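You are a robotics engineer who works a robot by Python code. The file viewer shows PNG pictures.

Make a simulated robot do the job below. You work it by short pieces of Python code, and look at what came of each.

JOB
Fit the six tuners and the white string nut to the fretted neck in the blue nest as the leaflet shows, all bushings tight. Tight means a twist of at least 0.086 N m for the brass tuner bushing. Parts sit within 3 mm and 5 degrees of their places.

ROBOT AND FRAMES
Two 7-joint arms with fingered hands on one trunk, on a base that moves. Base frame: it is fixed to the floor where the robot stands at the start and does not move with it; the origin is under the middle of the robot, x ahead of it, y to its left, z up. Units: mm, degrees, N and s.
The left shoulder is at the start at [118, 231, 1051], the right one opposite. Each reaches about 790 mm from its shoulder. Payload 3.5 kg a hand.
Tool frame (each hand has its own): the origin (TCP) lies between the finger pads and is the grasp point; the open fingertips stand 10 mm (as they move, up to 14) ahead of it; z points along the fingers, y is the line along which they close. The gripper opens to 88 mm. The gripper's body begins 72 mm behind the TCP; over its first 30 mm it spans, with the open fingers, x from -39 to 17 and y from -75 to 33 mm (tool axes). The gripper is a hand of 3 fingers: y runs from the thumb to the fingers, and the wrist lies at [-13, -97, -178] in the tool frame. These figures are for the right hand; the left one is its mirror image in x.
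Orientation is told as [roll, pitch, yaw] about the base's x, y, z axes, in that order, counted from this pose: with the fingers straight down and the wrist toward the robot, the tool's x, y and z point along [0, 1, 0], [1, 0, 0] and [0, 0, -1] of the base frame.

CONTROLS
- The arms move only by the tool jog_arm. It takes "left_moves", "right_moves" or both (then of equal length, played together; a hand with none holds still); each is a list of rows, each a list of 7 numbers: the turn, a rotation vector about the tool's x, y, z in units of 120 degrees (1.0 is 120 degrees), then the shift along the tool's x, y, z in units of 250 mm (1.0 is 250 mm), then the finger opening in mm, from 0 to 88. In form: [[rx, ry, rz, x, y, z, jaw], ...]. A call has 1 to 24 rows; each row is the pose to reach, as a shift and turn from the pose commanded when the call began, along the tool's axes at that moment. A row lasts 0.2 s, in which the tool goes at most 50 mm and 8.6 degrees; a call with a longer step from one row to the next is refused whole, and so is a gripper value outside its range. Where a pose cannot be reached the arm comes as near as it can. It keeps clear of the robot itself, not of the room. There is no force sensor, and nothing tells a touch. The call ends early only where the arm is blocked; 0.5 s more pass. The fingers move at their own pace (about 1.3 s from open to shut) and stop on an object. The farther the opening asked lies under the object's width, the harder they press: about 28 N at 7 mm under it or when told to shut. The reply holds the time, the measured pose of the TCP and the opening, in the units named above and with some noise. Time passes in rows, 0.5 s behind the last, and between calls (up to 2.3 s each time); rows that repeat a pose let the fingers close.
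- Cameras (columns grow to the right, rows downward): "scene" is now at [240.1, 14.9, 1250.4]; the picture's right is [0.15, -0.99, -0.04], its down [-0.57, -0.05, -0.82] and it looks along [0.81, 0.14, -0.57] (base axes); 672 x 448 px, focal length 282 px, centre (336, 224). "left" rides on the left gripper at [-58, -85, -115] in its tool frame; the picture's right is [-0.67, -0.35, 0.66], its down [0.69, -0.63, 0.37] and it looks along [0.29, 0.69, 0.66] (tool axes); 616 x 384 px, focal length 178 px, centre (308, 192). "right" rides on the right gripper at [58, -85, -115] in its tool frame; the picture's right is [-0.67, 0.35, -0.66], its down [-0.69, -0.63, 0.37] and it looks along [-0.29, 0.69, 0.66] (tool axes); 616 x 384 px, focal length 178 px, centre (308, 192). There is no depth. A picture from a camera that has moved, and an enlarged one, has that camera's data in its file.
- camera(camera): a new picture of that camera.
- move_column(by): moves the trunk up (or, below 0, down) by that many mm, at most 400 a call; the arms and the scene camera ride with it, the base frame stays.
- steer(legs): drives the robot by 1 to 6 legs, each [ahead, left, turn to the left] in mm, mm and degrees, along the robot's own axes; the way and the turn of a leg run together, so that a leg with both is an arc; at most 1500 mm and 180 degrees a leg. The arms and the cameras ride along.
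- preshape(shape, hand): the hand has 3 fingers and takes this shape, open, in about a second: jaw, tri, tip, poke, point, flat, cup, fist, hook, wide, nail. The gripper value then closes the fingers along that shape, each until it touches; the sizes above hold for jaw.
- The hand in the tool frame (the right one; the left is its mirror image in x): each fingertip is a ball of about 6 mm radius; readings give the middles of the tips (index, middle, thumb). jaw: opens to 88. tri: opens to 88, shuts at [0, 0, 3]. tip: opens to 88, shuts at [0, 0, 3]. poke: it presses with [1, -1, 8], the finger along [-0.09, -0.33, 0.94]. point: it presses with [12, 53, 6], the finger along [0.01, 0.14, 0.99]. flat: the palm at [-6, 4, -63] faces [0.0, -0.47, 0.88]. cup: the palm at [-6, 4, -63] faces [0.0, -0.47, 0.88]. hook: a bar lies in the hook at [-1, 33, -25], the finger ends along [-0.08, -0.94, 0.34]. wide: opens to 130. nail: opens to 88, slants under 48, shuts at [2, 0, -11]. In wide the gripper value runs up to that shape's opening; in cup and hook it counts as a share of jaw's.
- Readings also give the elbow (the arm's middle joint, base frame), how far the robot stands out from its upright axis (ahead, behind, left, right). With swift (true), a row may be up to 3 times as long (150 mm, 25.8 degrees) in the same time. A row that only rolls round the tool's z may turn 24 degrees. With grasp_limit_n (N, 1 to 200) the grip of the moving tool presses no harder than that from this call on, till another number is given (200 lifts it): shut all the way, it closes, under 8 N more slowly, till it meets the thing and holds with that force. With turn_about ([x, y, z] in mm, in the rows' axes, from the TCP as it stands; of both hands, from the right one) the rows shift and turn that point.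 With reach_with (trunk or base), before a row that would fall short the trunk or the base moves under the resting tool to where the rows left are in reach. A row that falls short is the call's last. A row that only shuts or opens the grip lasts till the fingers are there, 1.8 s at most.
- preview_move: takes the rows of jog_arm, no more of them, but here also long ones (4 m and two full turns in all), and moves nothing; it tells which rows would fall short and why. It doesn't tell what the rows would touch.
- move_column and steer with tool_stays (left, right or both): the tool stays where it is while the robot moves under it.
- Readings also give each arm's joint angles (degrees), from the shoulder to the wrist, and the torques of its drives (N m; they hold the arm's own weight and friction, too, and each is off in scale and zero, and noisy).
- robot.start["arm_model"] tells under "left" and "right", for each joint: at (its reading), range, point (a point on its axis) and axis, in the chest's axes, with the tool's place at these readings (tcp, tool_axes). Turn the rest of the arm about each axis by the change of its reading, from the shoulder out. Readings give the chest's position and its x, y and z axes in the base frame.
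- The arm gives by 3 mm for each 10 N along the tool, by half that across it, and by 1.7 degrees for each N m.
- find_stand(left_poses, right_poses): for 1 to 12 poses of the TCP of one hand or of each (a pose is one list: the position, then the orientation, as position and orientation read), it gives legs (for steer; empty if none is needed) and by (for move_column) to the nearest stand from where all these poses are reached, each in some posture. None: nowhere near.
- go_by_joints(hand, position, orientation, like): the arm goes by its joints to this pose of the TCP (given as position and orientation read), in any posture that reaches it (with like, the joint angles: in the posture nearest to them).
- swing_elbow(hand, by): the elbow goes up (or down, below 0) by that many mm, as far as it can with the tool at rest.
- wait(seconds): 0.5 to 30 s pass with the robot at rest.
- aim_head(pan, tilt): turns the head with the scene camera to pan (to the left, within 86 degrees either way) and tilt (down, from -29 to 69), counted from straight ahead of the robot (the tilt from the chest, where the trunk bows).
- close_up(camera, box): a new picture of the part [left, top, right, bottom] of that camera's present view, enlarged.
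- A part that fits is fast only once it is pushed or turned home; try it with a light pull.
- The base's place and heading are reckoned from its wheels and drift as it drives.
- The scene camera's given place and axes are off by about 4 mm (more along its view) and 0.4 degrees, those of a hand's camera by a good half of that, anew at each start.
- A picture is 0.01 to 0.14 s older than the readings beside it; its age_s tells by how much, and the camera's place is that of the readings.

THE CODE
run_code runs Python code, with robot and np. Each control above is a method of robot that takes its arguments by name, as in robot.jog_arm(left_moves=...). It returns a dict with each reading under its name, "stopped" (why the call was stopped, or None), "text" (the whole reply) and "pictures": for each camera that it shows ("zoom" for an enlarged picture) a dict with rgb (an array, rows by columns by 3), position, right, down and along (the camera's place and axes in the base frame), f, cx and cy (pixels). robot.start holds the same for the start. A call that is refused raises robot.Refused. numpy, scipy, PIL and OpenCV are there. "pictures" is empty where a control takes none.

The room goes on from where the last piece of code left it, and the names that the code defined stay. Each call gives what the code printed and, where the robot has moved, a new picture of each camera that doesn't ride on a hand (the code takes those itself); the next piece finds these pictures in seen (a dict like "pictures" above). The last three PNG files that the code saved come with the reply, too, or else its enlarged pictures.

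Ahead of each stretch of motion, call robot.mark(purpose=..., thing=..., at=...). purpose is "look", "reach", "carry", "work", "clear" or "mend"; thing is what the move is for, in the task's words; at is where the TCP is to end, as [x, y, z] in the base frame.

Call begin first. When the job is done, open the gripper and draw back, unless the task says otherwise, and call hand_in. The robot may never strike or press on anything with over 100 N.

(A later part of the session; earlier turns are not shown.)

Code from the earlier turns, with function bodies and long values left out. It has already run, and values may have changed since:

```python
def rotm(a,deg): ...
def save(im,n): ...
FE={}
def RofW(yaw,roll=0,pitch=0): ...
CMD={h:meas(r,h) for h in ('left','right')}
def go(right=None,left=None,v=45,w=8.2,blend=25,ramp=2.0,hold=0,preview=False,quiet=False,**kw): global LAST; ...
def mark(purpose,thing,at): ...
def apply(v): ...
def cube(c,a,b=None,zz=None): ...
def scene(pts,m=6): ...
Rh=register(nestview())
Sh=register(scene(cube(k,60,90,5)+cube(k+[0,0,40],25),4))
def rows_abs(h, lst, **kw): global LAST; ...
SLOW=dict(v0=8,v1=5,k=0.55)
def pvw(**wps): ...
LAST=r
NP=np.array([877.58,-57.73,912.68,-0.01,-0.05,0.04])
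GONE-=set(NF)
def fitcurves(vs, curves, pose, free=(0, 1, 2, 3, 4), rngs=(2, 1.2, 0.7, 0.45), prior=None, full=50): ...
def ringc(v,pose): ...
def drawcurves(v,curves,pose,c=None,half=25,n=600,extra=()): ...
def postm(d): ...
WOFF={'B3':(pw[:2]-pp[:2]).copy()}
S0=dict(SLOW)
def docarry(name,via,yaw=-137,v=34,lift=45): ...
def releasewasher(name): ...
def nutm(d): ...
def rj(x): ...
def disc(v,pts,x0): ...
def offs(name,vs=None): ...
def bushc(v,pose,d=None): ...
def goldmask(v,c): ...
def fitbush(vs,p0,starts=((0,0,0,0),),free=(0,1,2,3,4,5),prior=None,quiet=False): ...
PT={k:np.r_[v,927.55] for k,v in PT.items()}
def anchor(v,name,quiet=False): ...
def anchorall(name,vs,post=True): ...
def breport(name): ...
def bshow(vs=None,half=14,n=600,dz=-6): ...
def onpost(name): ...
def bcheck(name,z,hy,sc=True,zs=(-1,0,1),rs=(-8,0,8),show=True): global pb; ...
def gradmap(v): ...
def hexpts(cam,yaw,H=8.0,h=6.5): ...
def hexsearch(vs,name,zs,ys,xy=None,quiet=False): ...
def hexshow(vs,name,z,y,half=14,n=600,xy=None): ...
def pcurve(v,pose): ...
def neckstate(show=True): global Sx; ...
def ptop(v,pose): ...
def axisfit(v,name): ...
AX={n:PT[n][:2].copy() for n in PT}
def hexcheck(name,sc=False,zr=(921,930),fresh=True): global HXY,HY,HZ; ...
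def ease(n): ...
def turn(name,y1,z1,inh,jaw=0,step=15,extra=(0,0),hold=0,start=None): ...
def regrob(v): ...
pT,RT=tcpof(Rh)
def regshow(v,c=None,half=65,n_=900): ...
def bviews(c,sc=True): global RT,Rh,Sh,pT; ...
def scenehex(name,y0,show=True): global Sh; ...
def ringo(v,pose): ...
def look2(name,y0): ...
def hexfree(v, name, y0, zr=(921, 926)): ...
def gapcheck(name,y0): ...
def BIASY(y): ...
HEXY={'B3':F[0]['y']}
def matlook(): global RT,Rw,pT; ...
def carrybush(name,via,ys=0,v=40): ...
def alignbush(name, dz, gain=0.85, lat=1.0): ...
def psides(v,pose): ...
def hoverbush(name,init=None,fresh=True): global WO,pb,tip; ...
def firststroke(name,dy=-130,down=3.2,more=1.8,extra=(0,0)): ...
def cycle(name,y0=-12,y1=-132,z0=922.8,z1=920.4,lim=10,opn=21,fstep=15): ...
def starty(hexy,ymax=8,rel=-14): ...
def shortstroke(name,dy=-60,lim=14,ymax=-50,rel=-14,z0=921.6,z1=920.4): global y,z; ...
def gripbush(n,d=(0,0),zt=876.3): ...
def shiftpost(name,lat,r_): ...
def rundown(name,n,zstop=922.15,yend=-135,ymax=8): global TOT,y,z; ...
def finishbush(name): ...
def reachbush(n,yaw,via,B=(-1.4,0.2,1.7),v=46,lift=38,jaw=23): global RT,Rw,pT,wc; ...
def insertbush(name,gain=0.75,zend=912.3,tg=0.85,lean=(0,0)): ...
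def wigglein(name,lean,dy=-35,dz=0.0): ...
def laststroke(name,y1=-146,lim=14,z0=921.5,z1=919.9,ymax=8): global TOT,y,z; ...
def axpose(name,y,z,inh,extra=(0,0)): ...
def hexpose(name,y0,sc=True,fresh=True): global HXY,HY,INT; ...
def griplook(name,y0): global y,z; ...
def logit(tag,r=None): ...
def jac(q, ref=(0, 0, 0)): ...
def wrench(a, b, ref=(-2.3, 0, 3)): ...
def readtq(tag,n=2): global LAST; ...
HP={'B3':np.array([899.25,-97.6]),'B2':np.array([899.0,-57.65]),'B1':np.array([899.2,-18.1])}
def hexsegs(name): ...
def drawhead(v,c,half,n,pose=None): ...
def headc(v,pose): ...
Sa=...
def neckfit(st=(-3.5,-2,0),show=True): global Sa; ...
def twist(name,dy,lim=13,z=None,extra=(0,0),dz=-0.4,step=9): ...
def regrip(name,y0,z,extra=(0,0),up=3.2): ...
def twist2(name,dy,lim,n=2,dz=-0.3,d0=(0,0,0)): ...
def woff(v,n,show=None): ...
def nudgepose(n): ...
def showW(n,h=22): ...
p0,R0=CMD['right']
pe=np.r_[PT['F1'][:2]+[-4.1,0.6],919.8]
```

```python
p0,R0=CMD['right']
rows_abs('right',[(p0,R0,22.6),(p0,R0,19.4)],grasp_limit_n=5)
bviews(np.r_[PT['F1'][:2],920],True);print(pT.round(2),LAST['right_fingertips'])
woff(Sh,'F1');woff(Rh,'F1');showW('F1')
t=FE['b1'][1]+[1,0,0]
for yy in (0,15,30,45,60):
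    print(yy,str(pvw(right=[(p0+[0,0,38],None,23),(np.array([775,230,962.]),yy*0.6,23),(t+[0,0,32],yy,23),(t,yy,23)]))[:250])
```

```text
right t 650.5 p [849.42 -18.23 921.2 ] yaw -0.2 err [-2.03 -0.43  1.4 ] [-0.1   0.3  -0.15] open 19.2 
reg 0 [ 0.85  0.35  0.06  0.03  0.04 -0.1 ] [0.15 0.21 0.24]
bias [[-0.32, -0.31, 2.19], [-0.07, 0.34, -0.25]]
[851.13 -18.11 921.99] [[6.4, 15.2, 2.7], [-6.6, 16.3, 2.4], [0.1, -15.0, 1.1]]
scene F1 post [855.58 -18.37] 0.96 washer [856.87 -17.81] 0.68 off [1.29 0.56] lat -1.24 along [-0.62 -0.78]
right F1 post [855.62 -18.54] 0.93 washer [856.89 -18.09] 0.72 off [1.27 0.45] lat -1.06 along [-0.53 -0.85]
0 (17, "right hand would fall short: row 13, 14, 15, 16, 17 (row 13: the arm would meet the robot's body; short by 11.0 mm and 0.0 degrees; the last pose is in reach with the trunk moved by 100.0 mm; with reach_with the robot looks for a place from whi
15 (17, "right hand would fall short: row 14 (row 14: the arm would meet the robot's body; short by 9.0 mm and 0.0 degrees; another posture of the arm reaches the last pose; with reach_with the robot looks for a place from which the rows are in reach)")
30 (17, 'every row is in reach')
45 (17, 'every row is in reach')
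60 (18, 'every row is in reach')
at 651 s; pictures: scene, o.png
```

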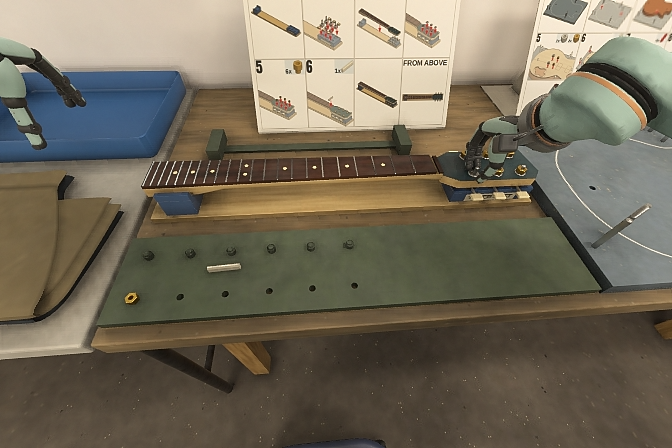

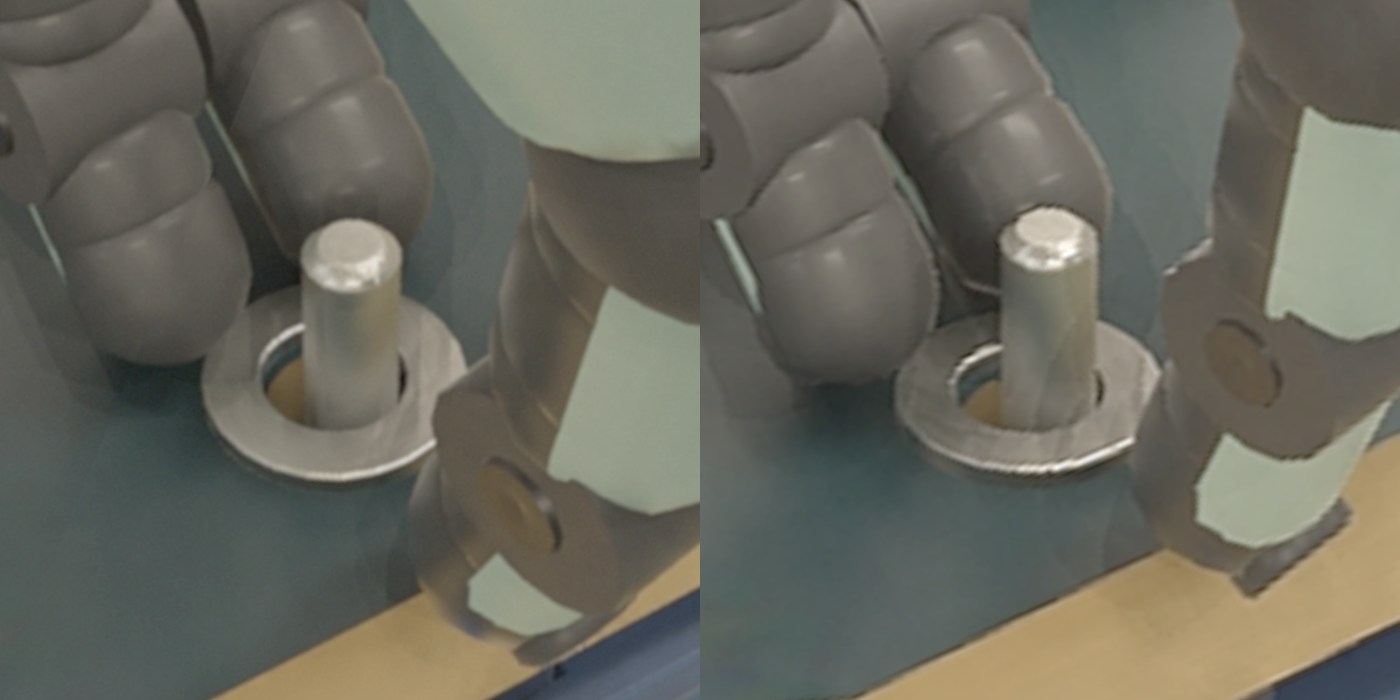

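```python
p0,R0=CMD['right'];p1=p0+[-2.0,0,-0.5]
mark('mend','washer',p1)
rows_abs('right',[(p0+[-0.9,0,-0.5],R0,19.4),(p1,R0,19.4)])
bviews(np.r_[PT['F1'][:2],920],True);print(pT.round(2),LAST['right_fingertips'])
woff(Sh,'F1');woff(Rh,'F1');showW('F1')
```

```text
right t 651.3 p [848.75 -17.95 921.8 ] yaw -0.2 err [-0.7  -0.15  2.5 ] [-0.1   0.3  -0.15] open 19.8 
reg 0 [ 0.69 -0.48  0.5   0.01  0.02 -0.11] [0.16 0.25 0.24]
bias [[0.23, 0.14, 2.29], [-0.09, 0.33, -0.26]]
[849.68 -17.66 921.59] [[7.8, 16.4, 3.7], [-6.6, 16.3, 2.4], [-0.3, -15.9, 3.1]]
scene F1 post [855.62 -18.49] 0.97 washer [855.95 -17.58] 0.73 off [0.34 0.91] lat -0.93 along [-0.62 -0.78]
right F1 post [855.6  -18.46] 0.88 washer [855.97 -17.63] 0.75 off [0.37 0.83] lat -0.90 along [-0.53 -0.85]
at 651 s; pictures: scene, o.png
```

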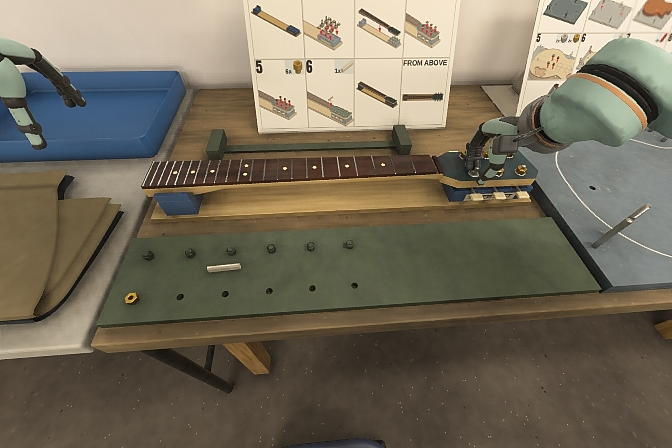

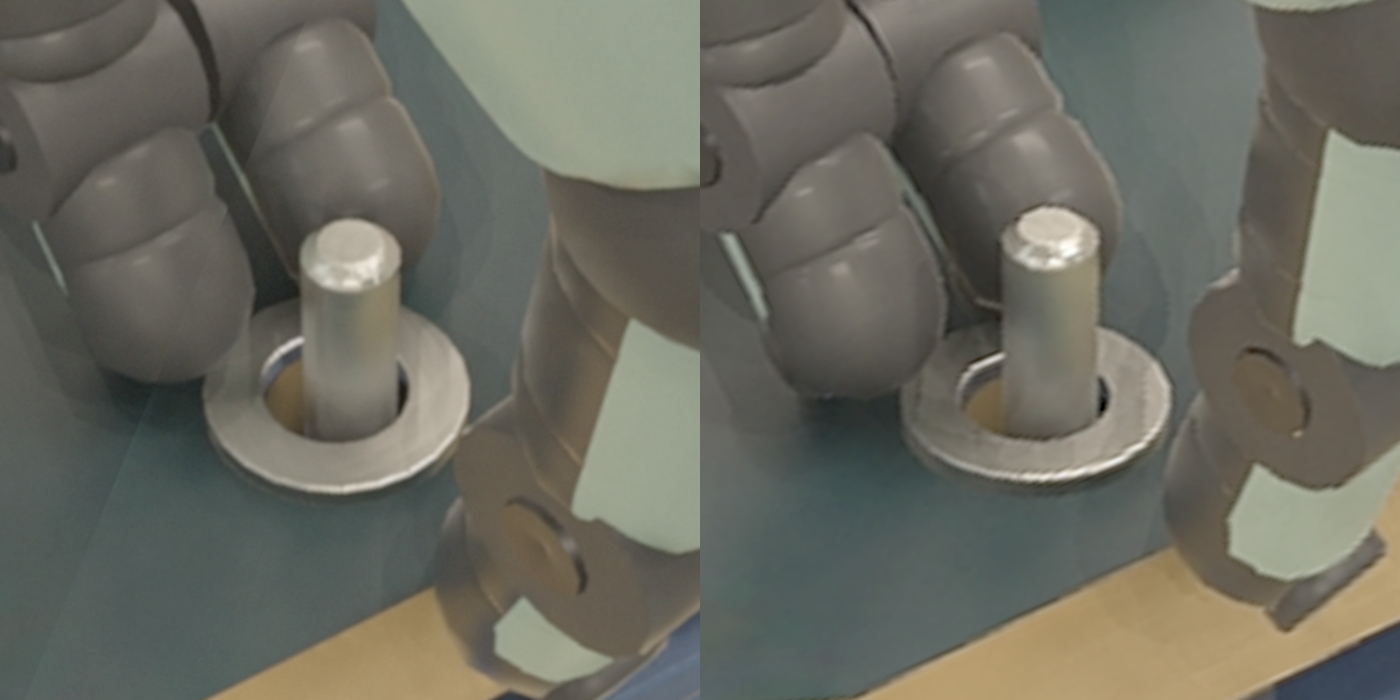

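```python
p0,R0=CMD['right'];p1=p0+[-0.8,-1.6,0]
mark('mend','washer',p1)
rows_abs('right',[((p0+p1)/2,R0,19.4),(p1,R0,19.4)])
bviews(np.r_[PT['F1'][:2],920],True);print(pT.round(2),LAST['right_fingertips'])
woff(Sh,'F1');woff(Rh,'F1');showW('F1')
```

```text
right t 652.3 p [847.45 -19.12 921.4 ] yaw -0.2 err [-1.2   0.28  2.1 ] [-0.1   0.3  -0.15] open 19.8 
reg 0 [ 0.3  -0.13  0.11  0.02  0.   -0.08] [0.16 0.25 0.24]
bias [[-0.38, 0.15, 2.01], [-0.08, 0.3, -0.23]]
[848.27 -19.25 921.31] [[7.8, 16.4, 3.7], [-6.6, 16.3, 2.4], [-0.3, -15.9, 3.1]]
scene F1 post [855.59 -18.18] 0.93 washer [854.74 -17.25] 0.72 off [-0.85  0.93] lat -0.19 along [-0.62 -0.78]
right F1 post [855.6  -18.52] 0.9 washer [854.71 -17.65] 0.72 off [-0.88  0.87] lat -0.29 along [-0.51 -0.86]
at 652 s; pictures: scene, o.png
```

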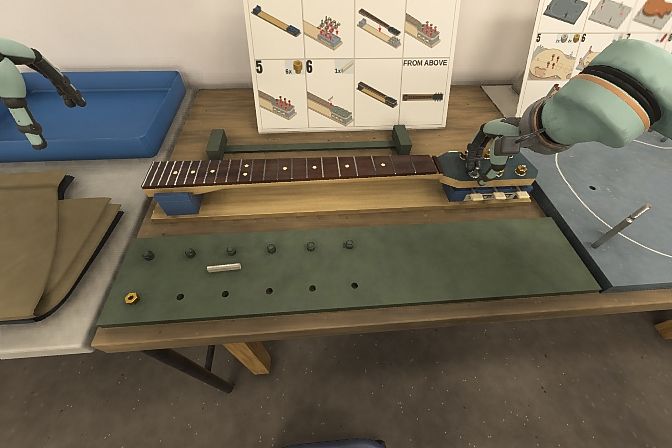

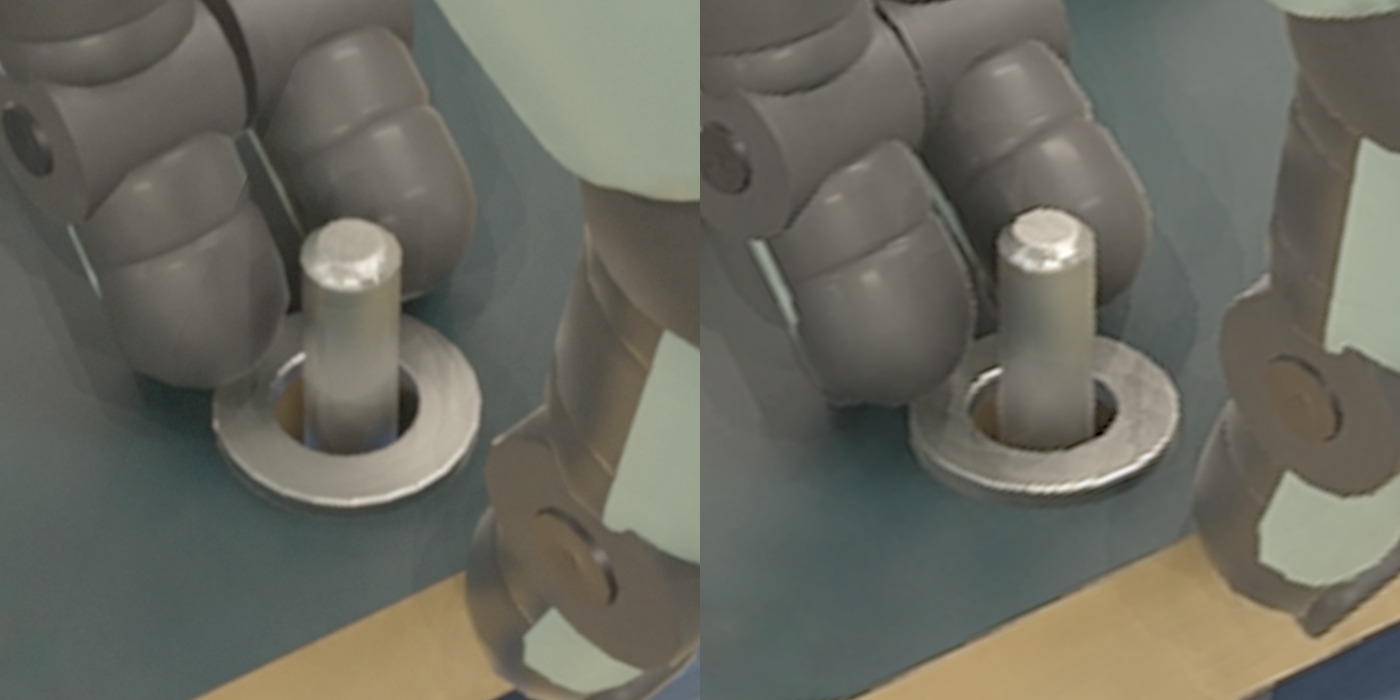

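```python
post=np.array([855.6,-18.45]);wc_=post+[-0.87,0.9]
th=pT[:2]+[-15.9,-0.3];tgt=wc_+12.6*np.array([-0.69,0.72]);d=np.r_[tgt-th,0];print(d)
p0,R0=CMD['right'];p1=p0+d
mark('mend','washer',p1)
rows_abs('right',[(p0+d*[0.25,0.1,0]+[0,0,0.5],R0,19.4),(p0+d*[0.5,0.6,0]+[0,0,0.5],R0,19.4),(p0+d*[0.85,1.1,0],R0,19.4),(p1,R0,19.4)])
bviews(np.r_[PT['F1'][:2],920],True);print(pT.round(2),LAST['right_fingertips'])
woff(Sh,'F1');woff(Rh,'F1');showW('F1')
```

```text
[13.66797767 11.068034    0.        ]
right t 653.4 p [860.99  -7.97 921.9 ] yaw -0.2 err [-1.33  0.36  2.6 ] [-0.1   0.3  -0.15] open 19.8 
reg 0 [ 0.96  0.4   0.61 -0.03  0.03 -0.11] [0.15 0.2  0.22]
bias [[0.02, 0.42, 2.88], [-0.13, 0.33, -0.26]]
[862.33  -7.92 922.18] [[7.8, 16.4, 3.7], [-6.6, 16.3, 2.4], [-0.2, -17.3, 3.4]]
scene F1 post [856.99 -21.72] 0.24 washer [855.37 -18.41] 0.21 off [-1.62  3.31] lat -1.57 along [-0.62 -0.78]
right F1 post [857.06 -17.15] 0.48 washer [854.71 -17.62] 0.19 off [-2.35 -0.47] lat 1.87 along [-0.64 -0.76]
at 653 s; pictures: scene, o.png
```

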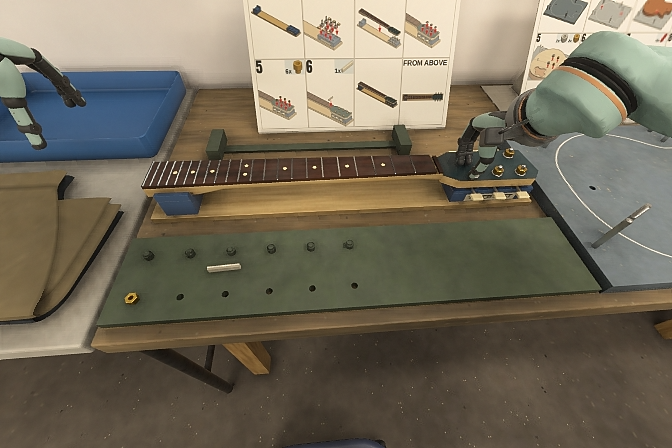

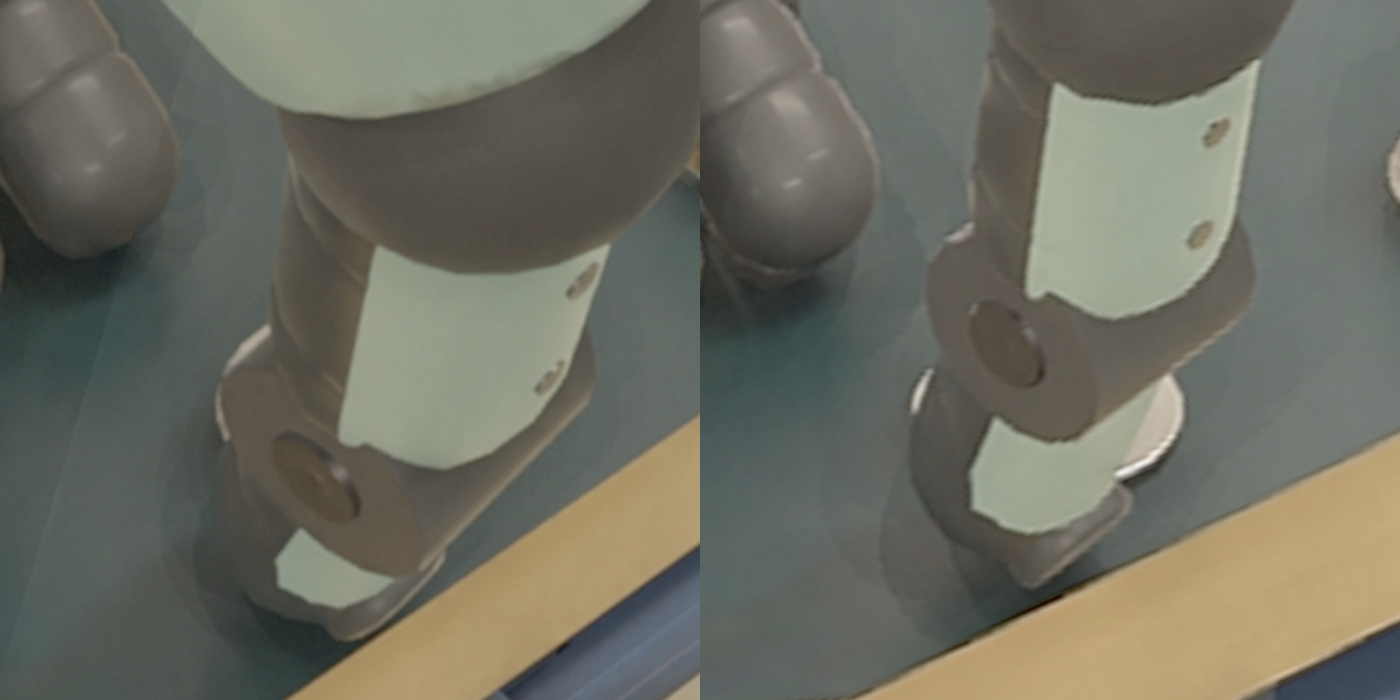

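```python
def arcs(v,pose):
    cam=v['position']-pose[:3];a0=np.arctan2(cam[1],cam[0]);a=a0+np.radians(np.r_[np.arange(40,141,3.),np.arange(-135,-85,3.)])
    return np.c_[8.47*np.cos(a),8.47*np.sin(a),0*a],np.c_[-np.sin(a),np.cos(a),0*a]
for d in ((0,0),(-0.8,0.8),(0.6,-0.6)):
    w,sw=fitcurves([Sh],arcs,np.r_[post+d,914.35,0,0,0],free=(0,1),rngs=(0.8,0.6,0.45));print((w[:2]-post).round(2),sw)
im=drawcurves(Sh,arcs,w,c=np.r_[post,914.35],half=13,n=800,extra=[(ringc,np.r_[wc_,914.35,0,0,0],(0,0,255))])
im2=drawcurves(Rh,ringc,w,c=np.r_[post,914.35],half=13,n=800,extra=[(ringc,np.r_[wc_,914.35,0,0,0],(0,0,255))])
save(np.hstack([im,im2]),'o.png')
```

```text
[-0.98  0.94] [0.74]
[-0.98  0.93] [0.72]
[-0.99  0.94] [0.72]
at 653 s; pictures: o.png
```

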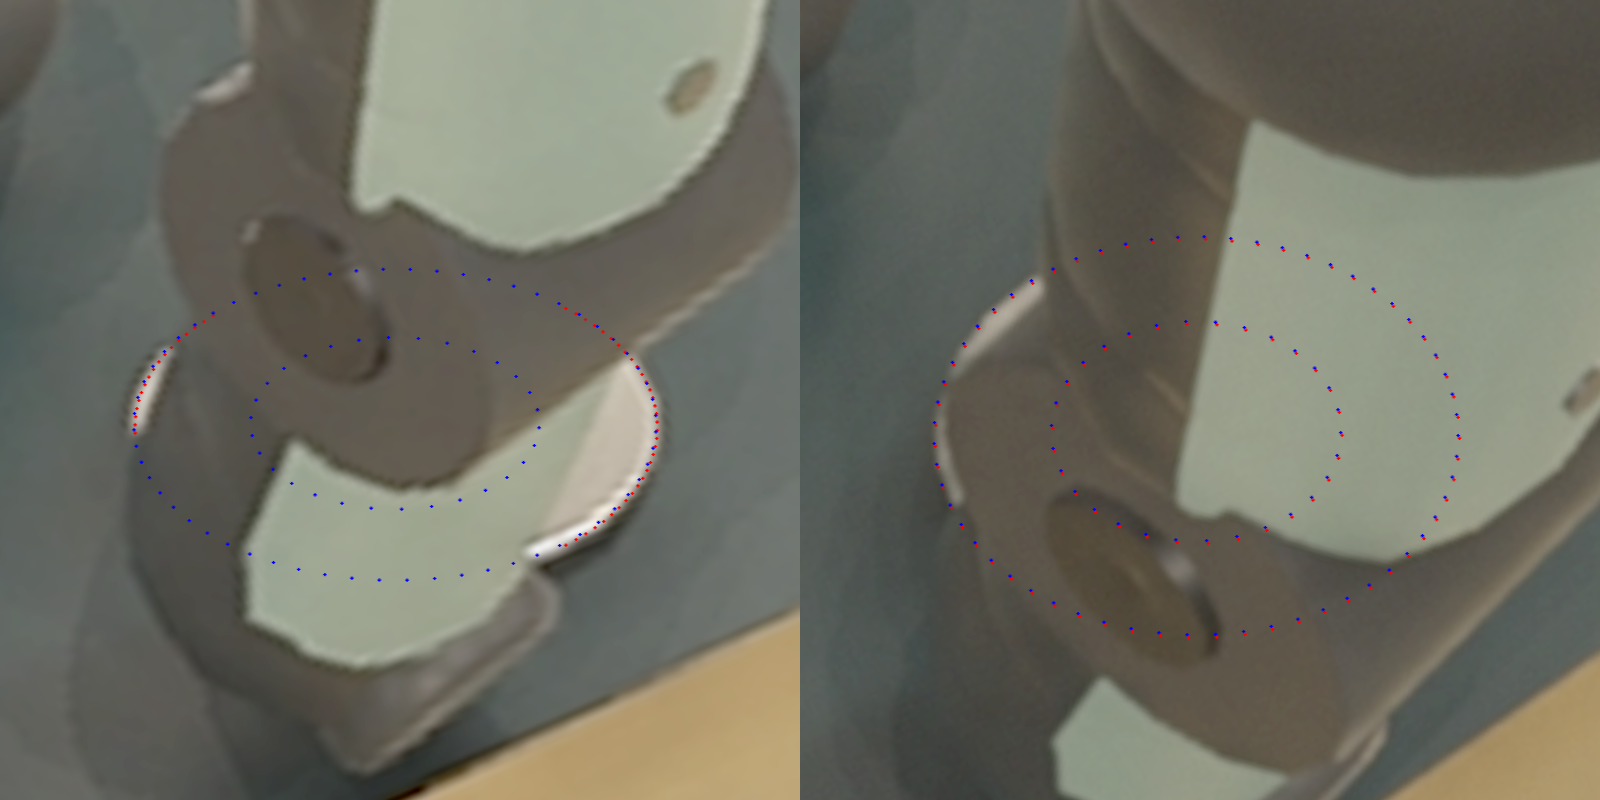

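```python
p0,R0=CMD['right'];p1=p0+[1.7,-1.8,-0.7]
mark('mend','washer',p1)
rows_abs('right',[(p0+[0.8,-0.9,-0.7],R0,19.4),(p1,R0,19.4)])
def arclook():
    global w
    bviews(np.r_[PT['F1'][:2],920],True);print(pT.round(2),LAST['right_fingertips'])
    out=[]
    for d in ((0,0),(-0.8,0.8),(0.6,-0.6)):
        w,sw=fitcurves([Sh],arcs,np.r_[post+d,914.35,0,0,0],free=(0,1),rngs=(0.8,0.6,0.45));print((w[:2]-post).round(2),sw);out.append((sw[0],w))
    w=max(out,key=lambda x:x[0])[1]
    save(np.hstack([drawcurves(v,ringc,w,c=np.r_[post,914.35],half=13,n=700,extra=[(ringc,np.r_[post,914.35,0,0,0],(0,0,255))]) for v in (Sh,Rh)]),'o.png')
arclook()
```

```text
right t 654.1 p [862.87 -11.38 921.2 ] yaw -0.2 err [-1.15 -1.25  2.6 ] [-0.1   0.3  -0.15] open 19.8 
reg 0 [ 1.37  0.75  0.85 -0.    0.   -0.13] [0.14 0.21 0.21]
bias [[0.06, -0.23, 3.03], [-0.1, 0.3, -0.28]]
[864.08 -10.36 921.63] [[7.8, 16.4, 3.7], [-7.0, 15.4, 2.7], [-0.2, -17.3, 3.4]]
[-0.93  0.91] [0.79]
[-0.93  0.9 ] [0.79]
[-0.92  0.9 ] [0.79]
at 654 s; pictures: scene, o.png
```

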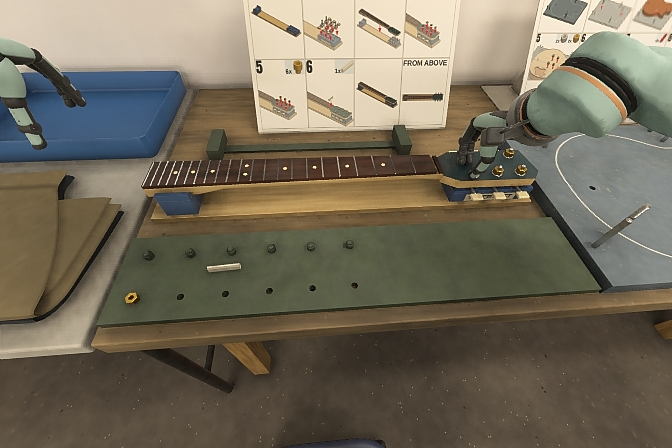

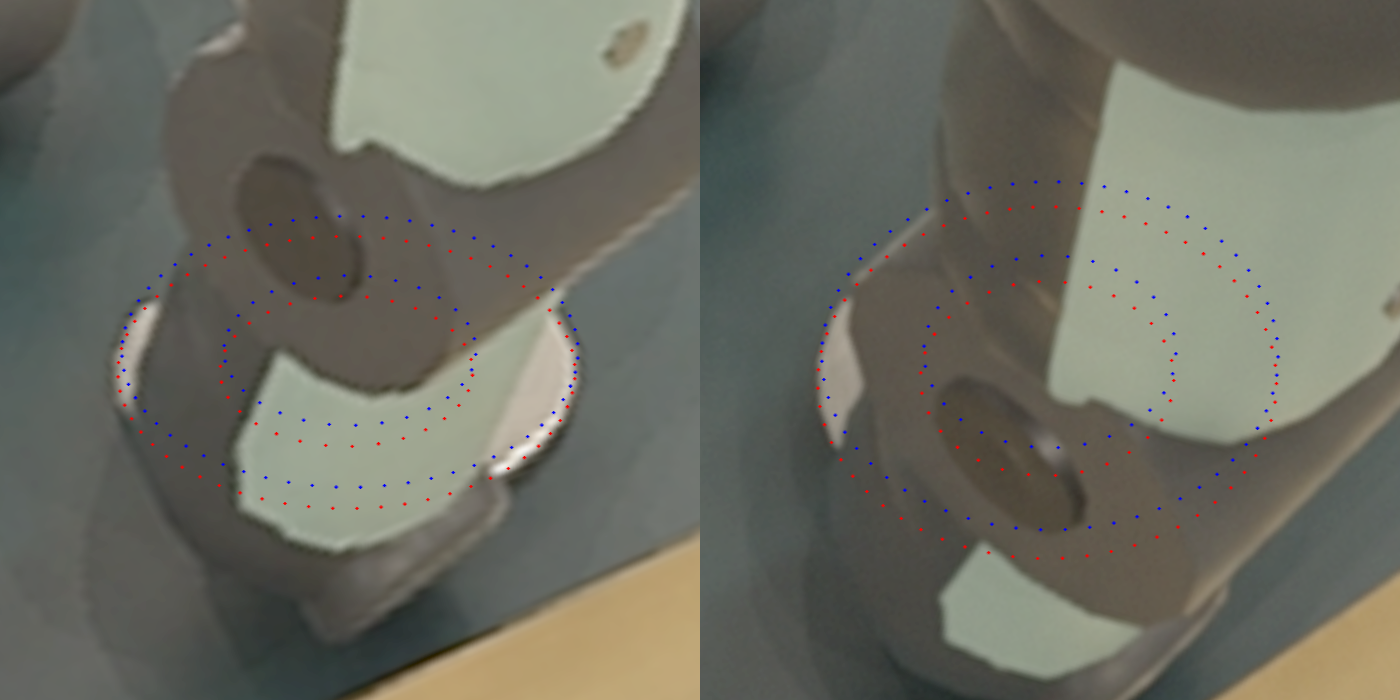

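```python
p0,R0=CMD['right'];R1=R0@rotm([1,0,0],-1.5);p1=p0+[0.7,-0.6,-0.3]
rows_abs('right',[(p0+[0,0,-0.3],R1,19.4),(p1,R1,19.4)])
arclook()
```

```text
right t 654.7 p [862.45 -11.87 921.6 ] yaw 0.0 err [-2.27 -1.13  3.3 ] [0.1  0.   0.05] open 19.8 
reg 0 [ 1.53  0.2   0.57 -0.05  0.05 -0.04] [0.15 0.24 0.22]
bias [[-0.79, -0.19, 3.48], [0.05, 0.05, 0.02]]
[863.93 -10.93 921.78] [[7.8, 16.4, 3.7], [-7.1, 16.7, 2.9], [-0.2, -17.3, 3.4]]
[-0.63  0.8 ] [0.77]
[-0.62  0.79] [0.77]
[-0.62  0.78] [0.77]
at 655 s; pictures: scene, o.png
```

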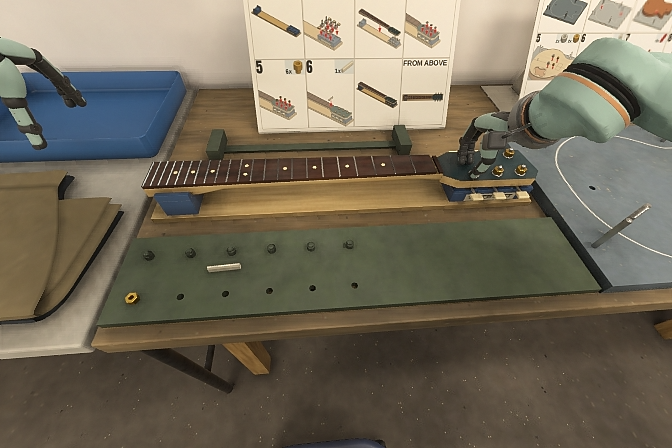

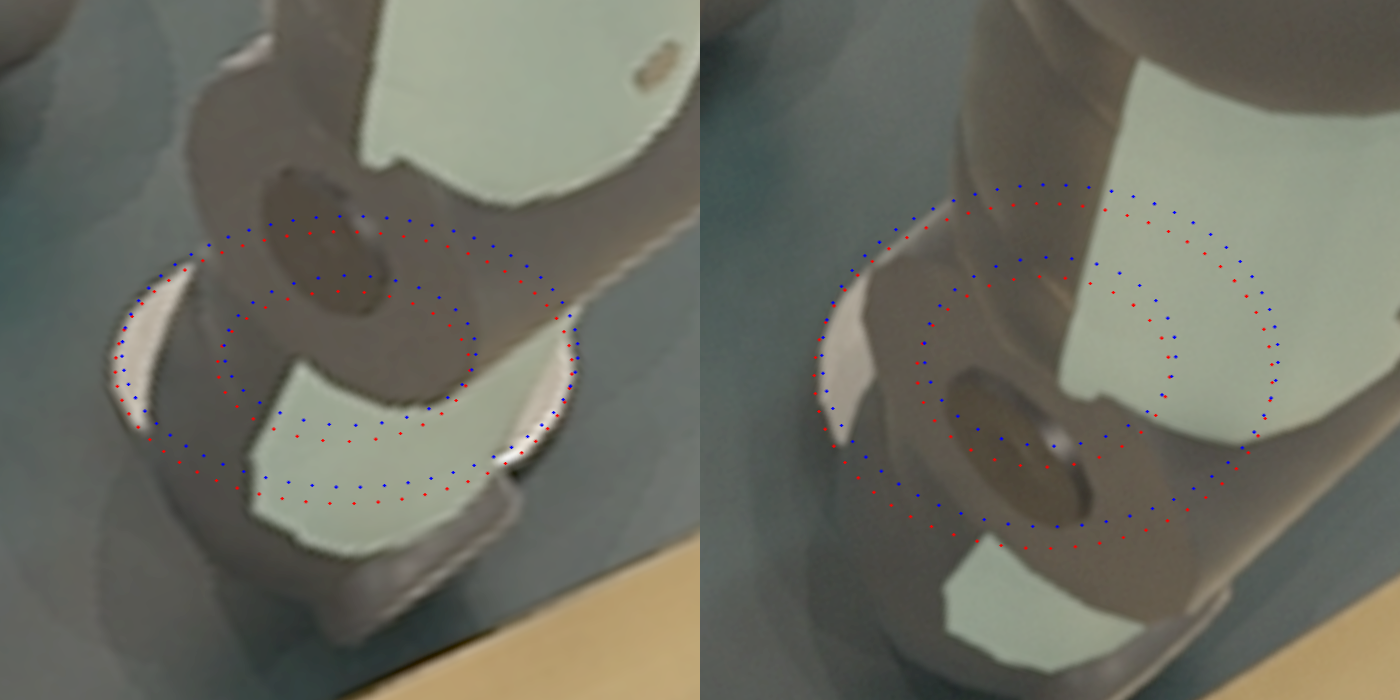

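```python
p0,R0=CMD['right'];p1=p0+[0.55,-0.9,0]
rows_abs('right',[(p1,R0,19.4)])
arclook()
```

```text
right t 655.2 p [864.32 -11.51 920.7 ] yaw 0.0 err [-0.95  0.12  2.4 ] [ 0.   -0.    0.05] open 19.8 
moved during pictures [-0.2  -0.04 -0.1 ]
reg 0 [ 0.42  0.39  1.36 -0.01  0.02 -0.06] [0.14 0.22 0.22]
bias [[-0.6, 0.18, 3.82], [-0.01, 0.02, -0.01]]
[864.67 -11.46 922.12] [[7.8, 16.4, 3.7], [-6.6, 14.4, 2.7], [-0.2, -17.3, 3.4]]
[-0.11  0.4 ] [0.77]
[-0.12  0.42] [0.77]
[-0.11  0.41] [0.77]
at 656 s; pictures: scene, o.png
```

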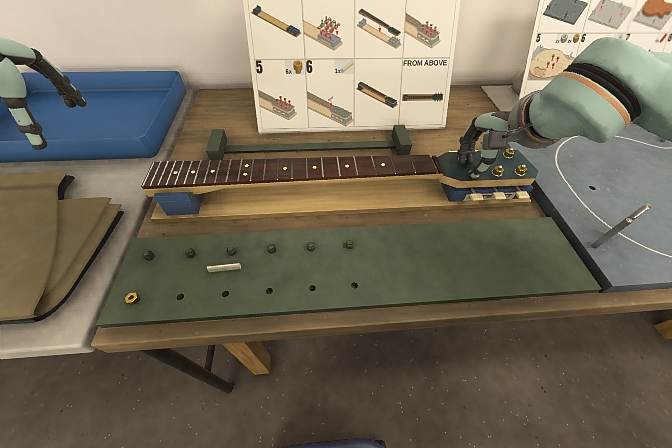

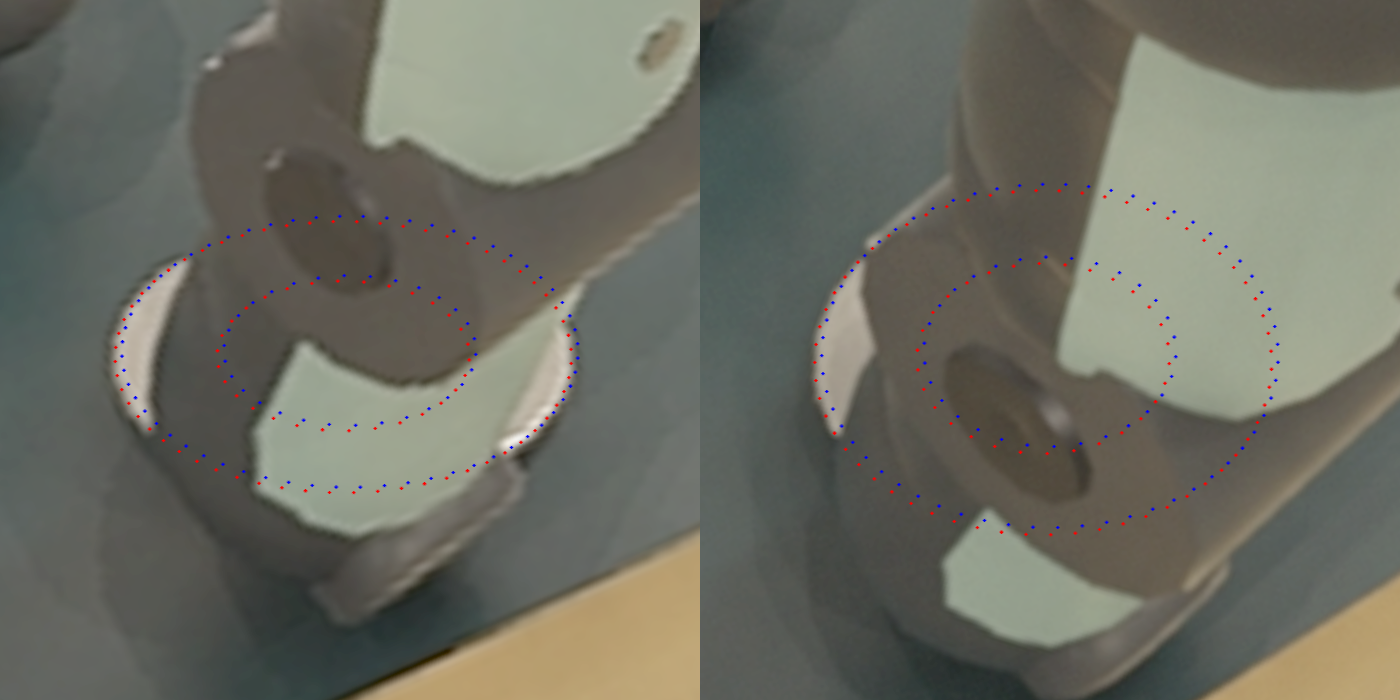

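```python
PT['F1'][:2]=post;AX['F1']=post.copy();WOFF['F1']=np.array([-0.1,0.4]);FE['xF1']=('wash',np.r_[post+WOFF['F1'],914.35])
print(FE['b1'])
xt=RofW(60)@np.array([-1.6,0.3,0])
reachbush('b1',60,[((775,230,962),36)],v=48,B=np.array([-1.2,0.4,2.2])+xt,jaw=22)
```

```text
('hex', array([691.59969126, 486.7106827 , 875.28768015]))
right t 660.0 p [688.9  486.68 876.4 ] yaw 60.1 err [-2.36 -0.17  1.1 ] [ 0.04 -0.14  0.15] open 21.2 
reg right 1 0 / 0 dv [ 0.44  0.76  0.68  0.02 -0.02  0.01] med 0.002 0.000 sd [0.58 0.34 0.68]
tcp [689.28 487.38 877.44] bias [-1.99  0.53  2.14] bushing in tool [-2.35  0.57  2.16] [[7.0, 16.8, 3.3], [-7.1, 17.1, 3.0], [0.0, -17.0, 3.4]]
at 660 s; pictures: scene, o.png
```

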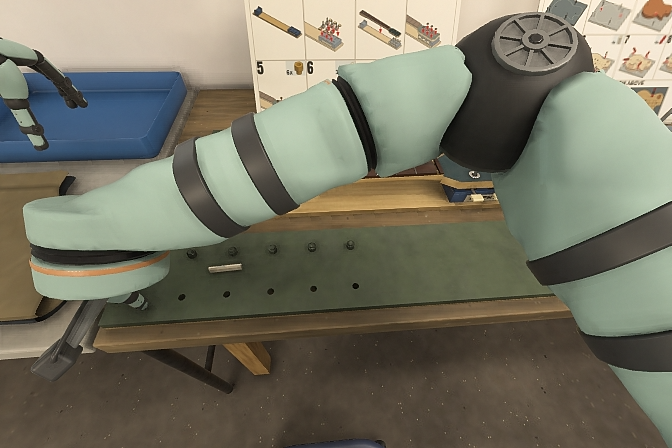

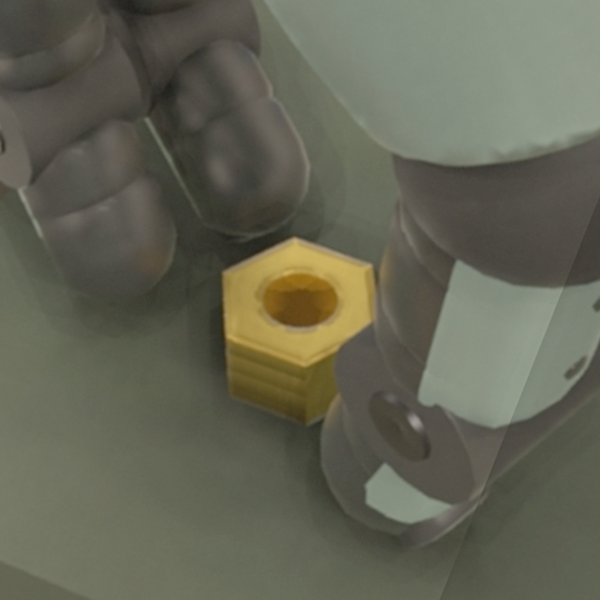

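```python
p0,R0=CMD['right'];p=p0+R0@np.array([-0.7,0.1,0])+[0,0,-0.3]
mark('reach','brass tuner bushing',p)
rows_abs('right',[(p,None,19),(p,None,0)],grasp_limit_n=8);print(LAST['right_fingertips']);GONE.add('b1')
def carrybush2(name,via,ys=0,v=40,inb=(-2,0.6,0)):
    p0=CMD['right'][0].copy()
    tc=np.r_[PT[name][:2],948.5]-RofW(ys)@np.array(inb)-np.array([0.0,0.3,1.8])
    mark('carry','brass tuner bushing',tc-[0,0,24])
    wps=[(p0+[0,0,45],None,0)]+[(np.array(a,float),b,0) for a,b in via]+[(tc+[0,0,16],ys,0),(tc,ys,0)]
    SLOW['v0']=4
    try: go(right=wps,v=v,blend=15,ramp=0.5)
    finally: SLOW.update(S0)
    print(LAST['right_fingertips'])
carrybush2('F1',[((775,230,962),36)],v=46)
hoverbush('F1',np.array([-2,0.8,0.5]))
```

```text
right t 661.7 p [690.51 486.78 877.1 ] yaw 60.2 err [-1.41  0.2   2.1 ] [-0.05 -0.09  0.15] open 11.9 
[[6.9, 10.6, 3.6], [-6.7, 9.9, 3.2], [0.1, -9.0, 2.4]]
right t 666.3 p [854.11 -19.37 948.5 ] yaw -0.1 err [-0.89 -2.62  1.8 ] [-0.3   0.2  -0.15] open 8.9 
[[6.8, 10.0, 3.2], [-6.7, 9.9, 3.2], [0.1, -9.0, 2.4]]
reg 0 [ 1.33  1.46 -0.02  0.03  0.02 -0.07] [0.16 0.2  0.23]
bias [[0.45, -0.14, 1.66], [-0.27, 0.23, -0.22]]
right washer shift [-0.01 -0.01] [0.9] post lateral -0.08 [0.74] right [-0.56 -0.83]
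scene washer shift [0.   0.01] [0.87] post lateral -0.01 [0.64] right [-0.62 -0.78]
bush [856.93 -17.07 947.96   0.18   5.13  -5.7 ] [0.79, 0.77] 106.7
bush [856.93 -17.07 947.96   0.16   5.05  -5.57] [0.84, 0.74] 106.4
bush [856.98 -17.09 947.91   0.03   5.01  -5.56] [0.8, 0.75] 104.9
top [856.93 -17.07 947.96] tilt [0.2 5.1] hexyaw -5.7 | tip [855.6  -16.89 933.02] tip-post [0.   1.56 5.47] | inhand [-0.18  1.47  0.39] rel yaw -5.5
at 666 s; pictures: scene, o.png
```

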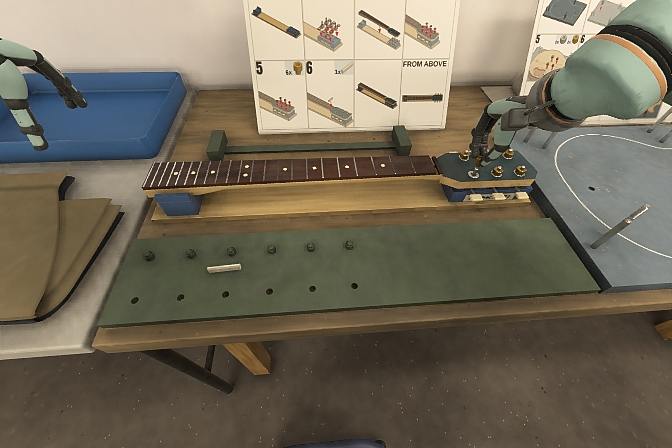

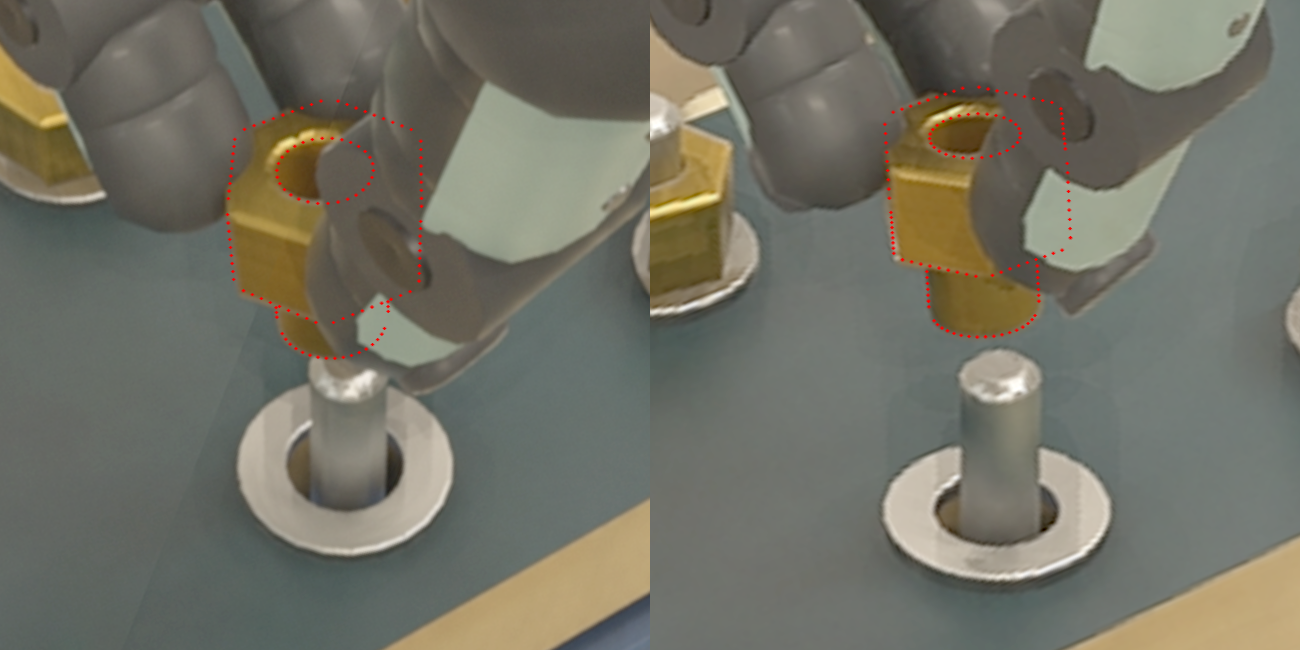

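```python
insertbush('F1',gain=0.8,lean=(0,0.2))
```

```text
right t 668.4 p [853.1  -18.34 927.8 ] yaw -0.1 err [-0.74 -0.7   1.88] [-0.21 -0.08 -0.09] open 8.9 
reg 0 [ 0.68  0.13  0.72  0.07  0.02 -0.13] [0.15 0.24 0.24]
bias [[0.16, -0.49, 2.38], [-0.15, -0.06, -0.22]]
z bias change 0.72 tcp [854.01 -18.13 928.3 ] [[6.8, 10.0, 3.2], [-6.7, 9.9, 3.2], [0.1, -9.0, 2.4]]
at 668 s; pictures: scene, o.png
```

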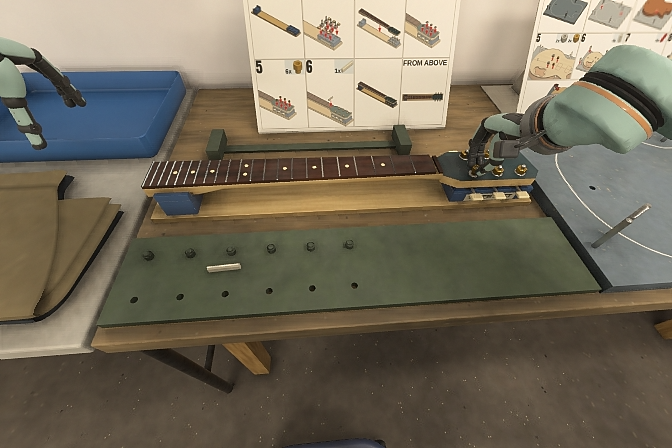

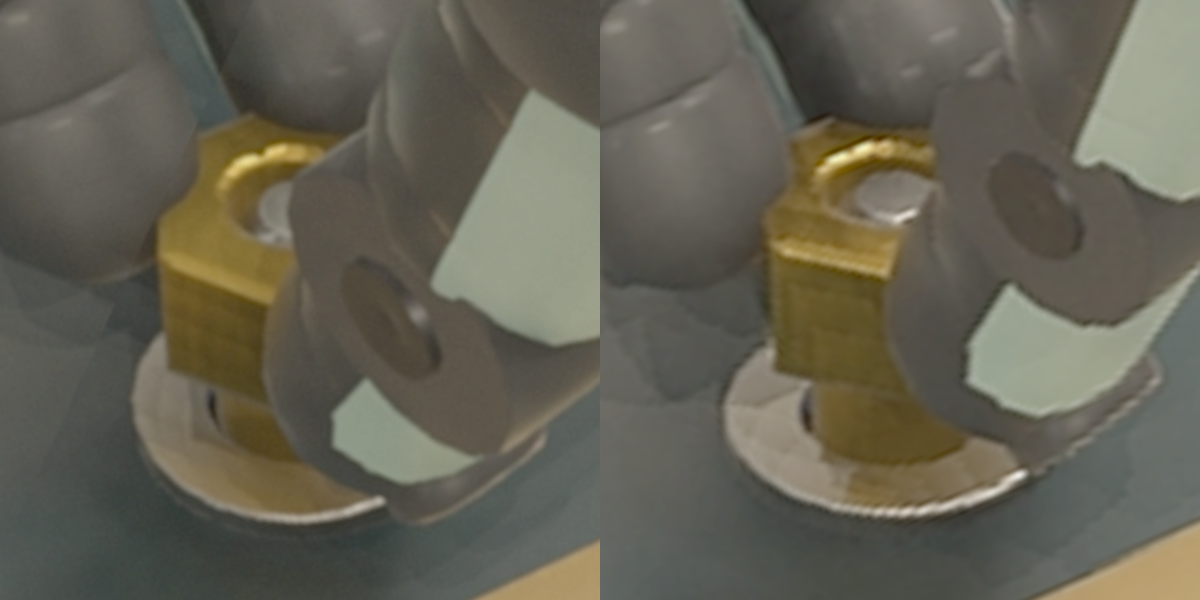

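```python
AX['F1']=np.array([855.75,-18.3]);GONE.add('xF1')
firststroke('F1',dy=-133,down=4.0,more=1.4)
z,y,im=scenehex('F1',-135);TOT=-5.6-y;print(TOT);save(im,'o2.png')
def neckfit(st=(-3.5,-2,0),show=True):
    global Sa
    Sa=apply(scene(cube(NP[:3]+[0,20,0],60,130,25)+cube(FE['d7'][1],6),3))
    out=[]
    for r0 in st:
        s=np.radians(-r0)
        q,sc=fitcurves([Sa],headc,NP+[-27*s,0,34*s,0,r0,0],free=(0,2,3,4,5),rngs=(1.2,0.8,0.6,0.45),full=30);out.append((sc[0],q))
    sc,q=max(out,key=lambda x:x[0]);print('neck',(q-NP).round(2),sc)
    if show: save(drawhead(Sa,NP[:3]+[0,0,0],80,1400)[200:1300],'o.png')
    return q
q=neckfit(st=(0,-2))
```

```text
every row is in reach
right t 671.0 p [857.12 -16.96 922.8 ] yaw -133.1 err [-2.02  0.88  2.28] [-0.27  0.27 -0.07] open 9.2 
[127.2, 49.9, -116.4, 71.5, -124.4, 149.8, -74.0]
scene axis [857.1  -19.03] 0.95 hex z 923.50 yaw -127 score 313 open 9.2 [[6.8, 10.0, 3.2], [-6.7, 9.9, 3.2], [0.1, -9.0, 2.4]]
121.4
neck [ 0.35  0.   -0.2   0.18 -0.33  0.37] 0.67
at 671 s; pictures: scene, o2.png, o.png
```

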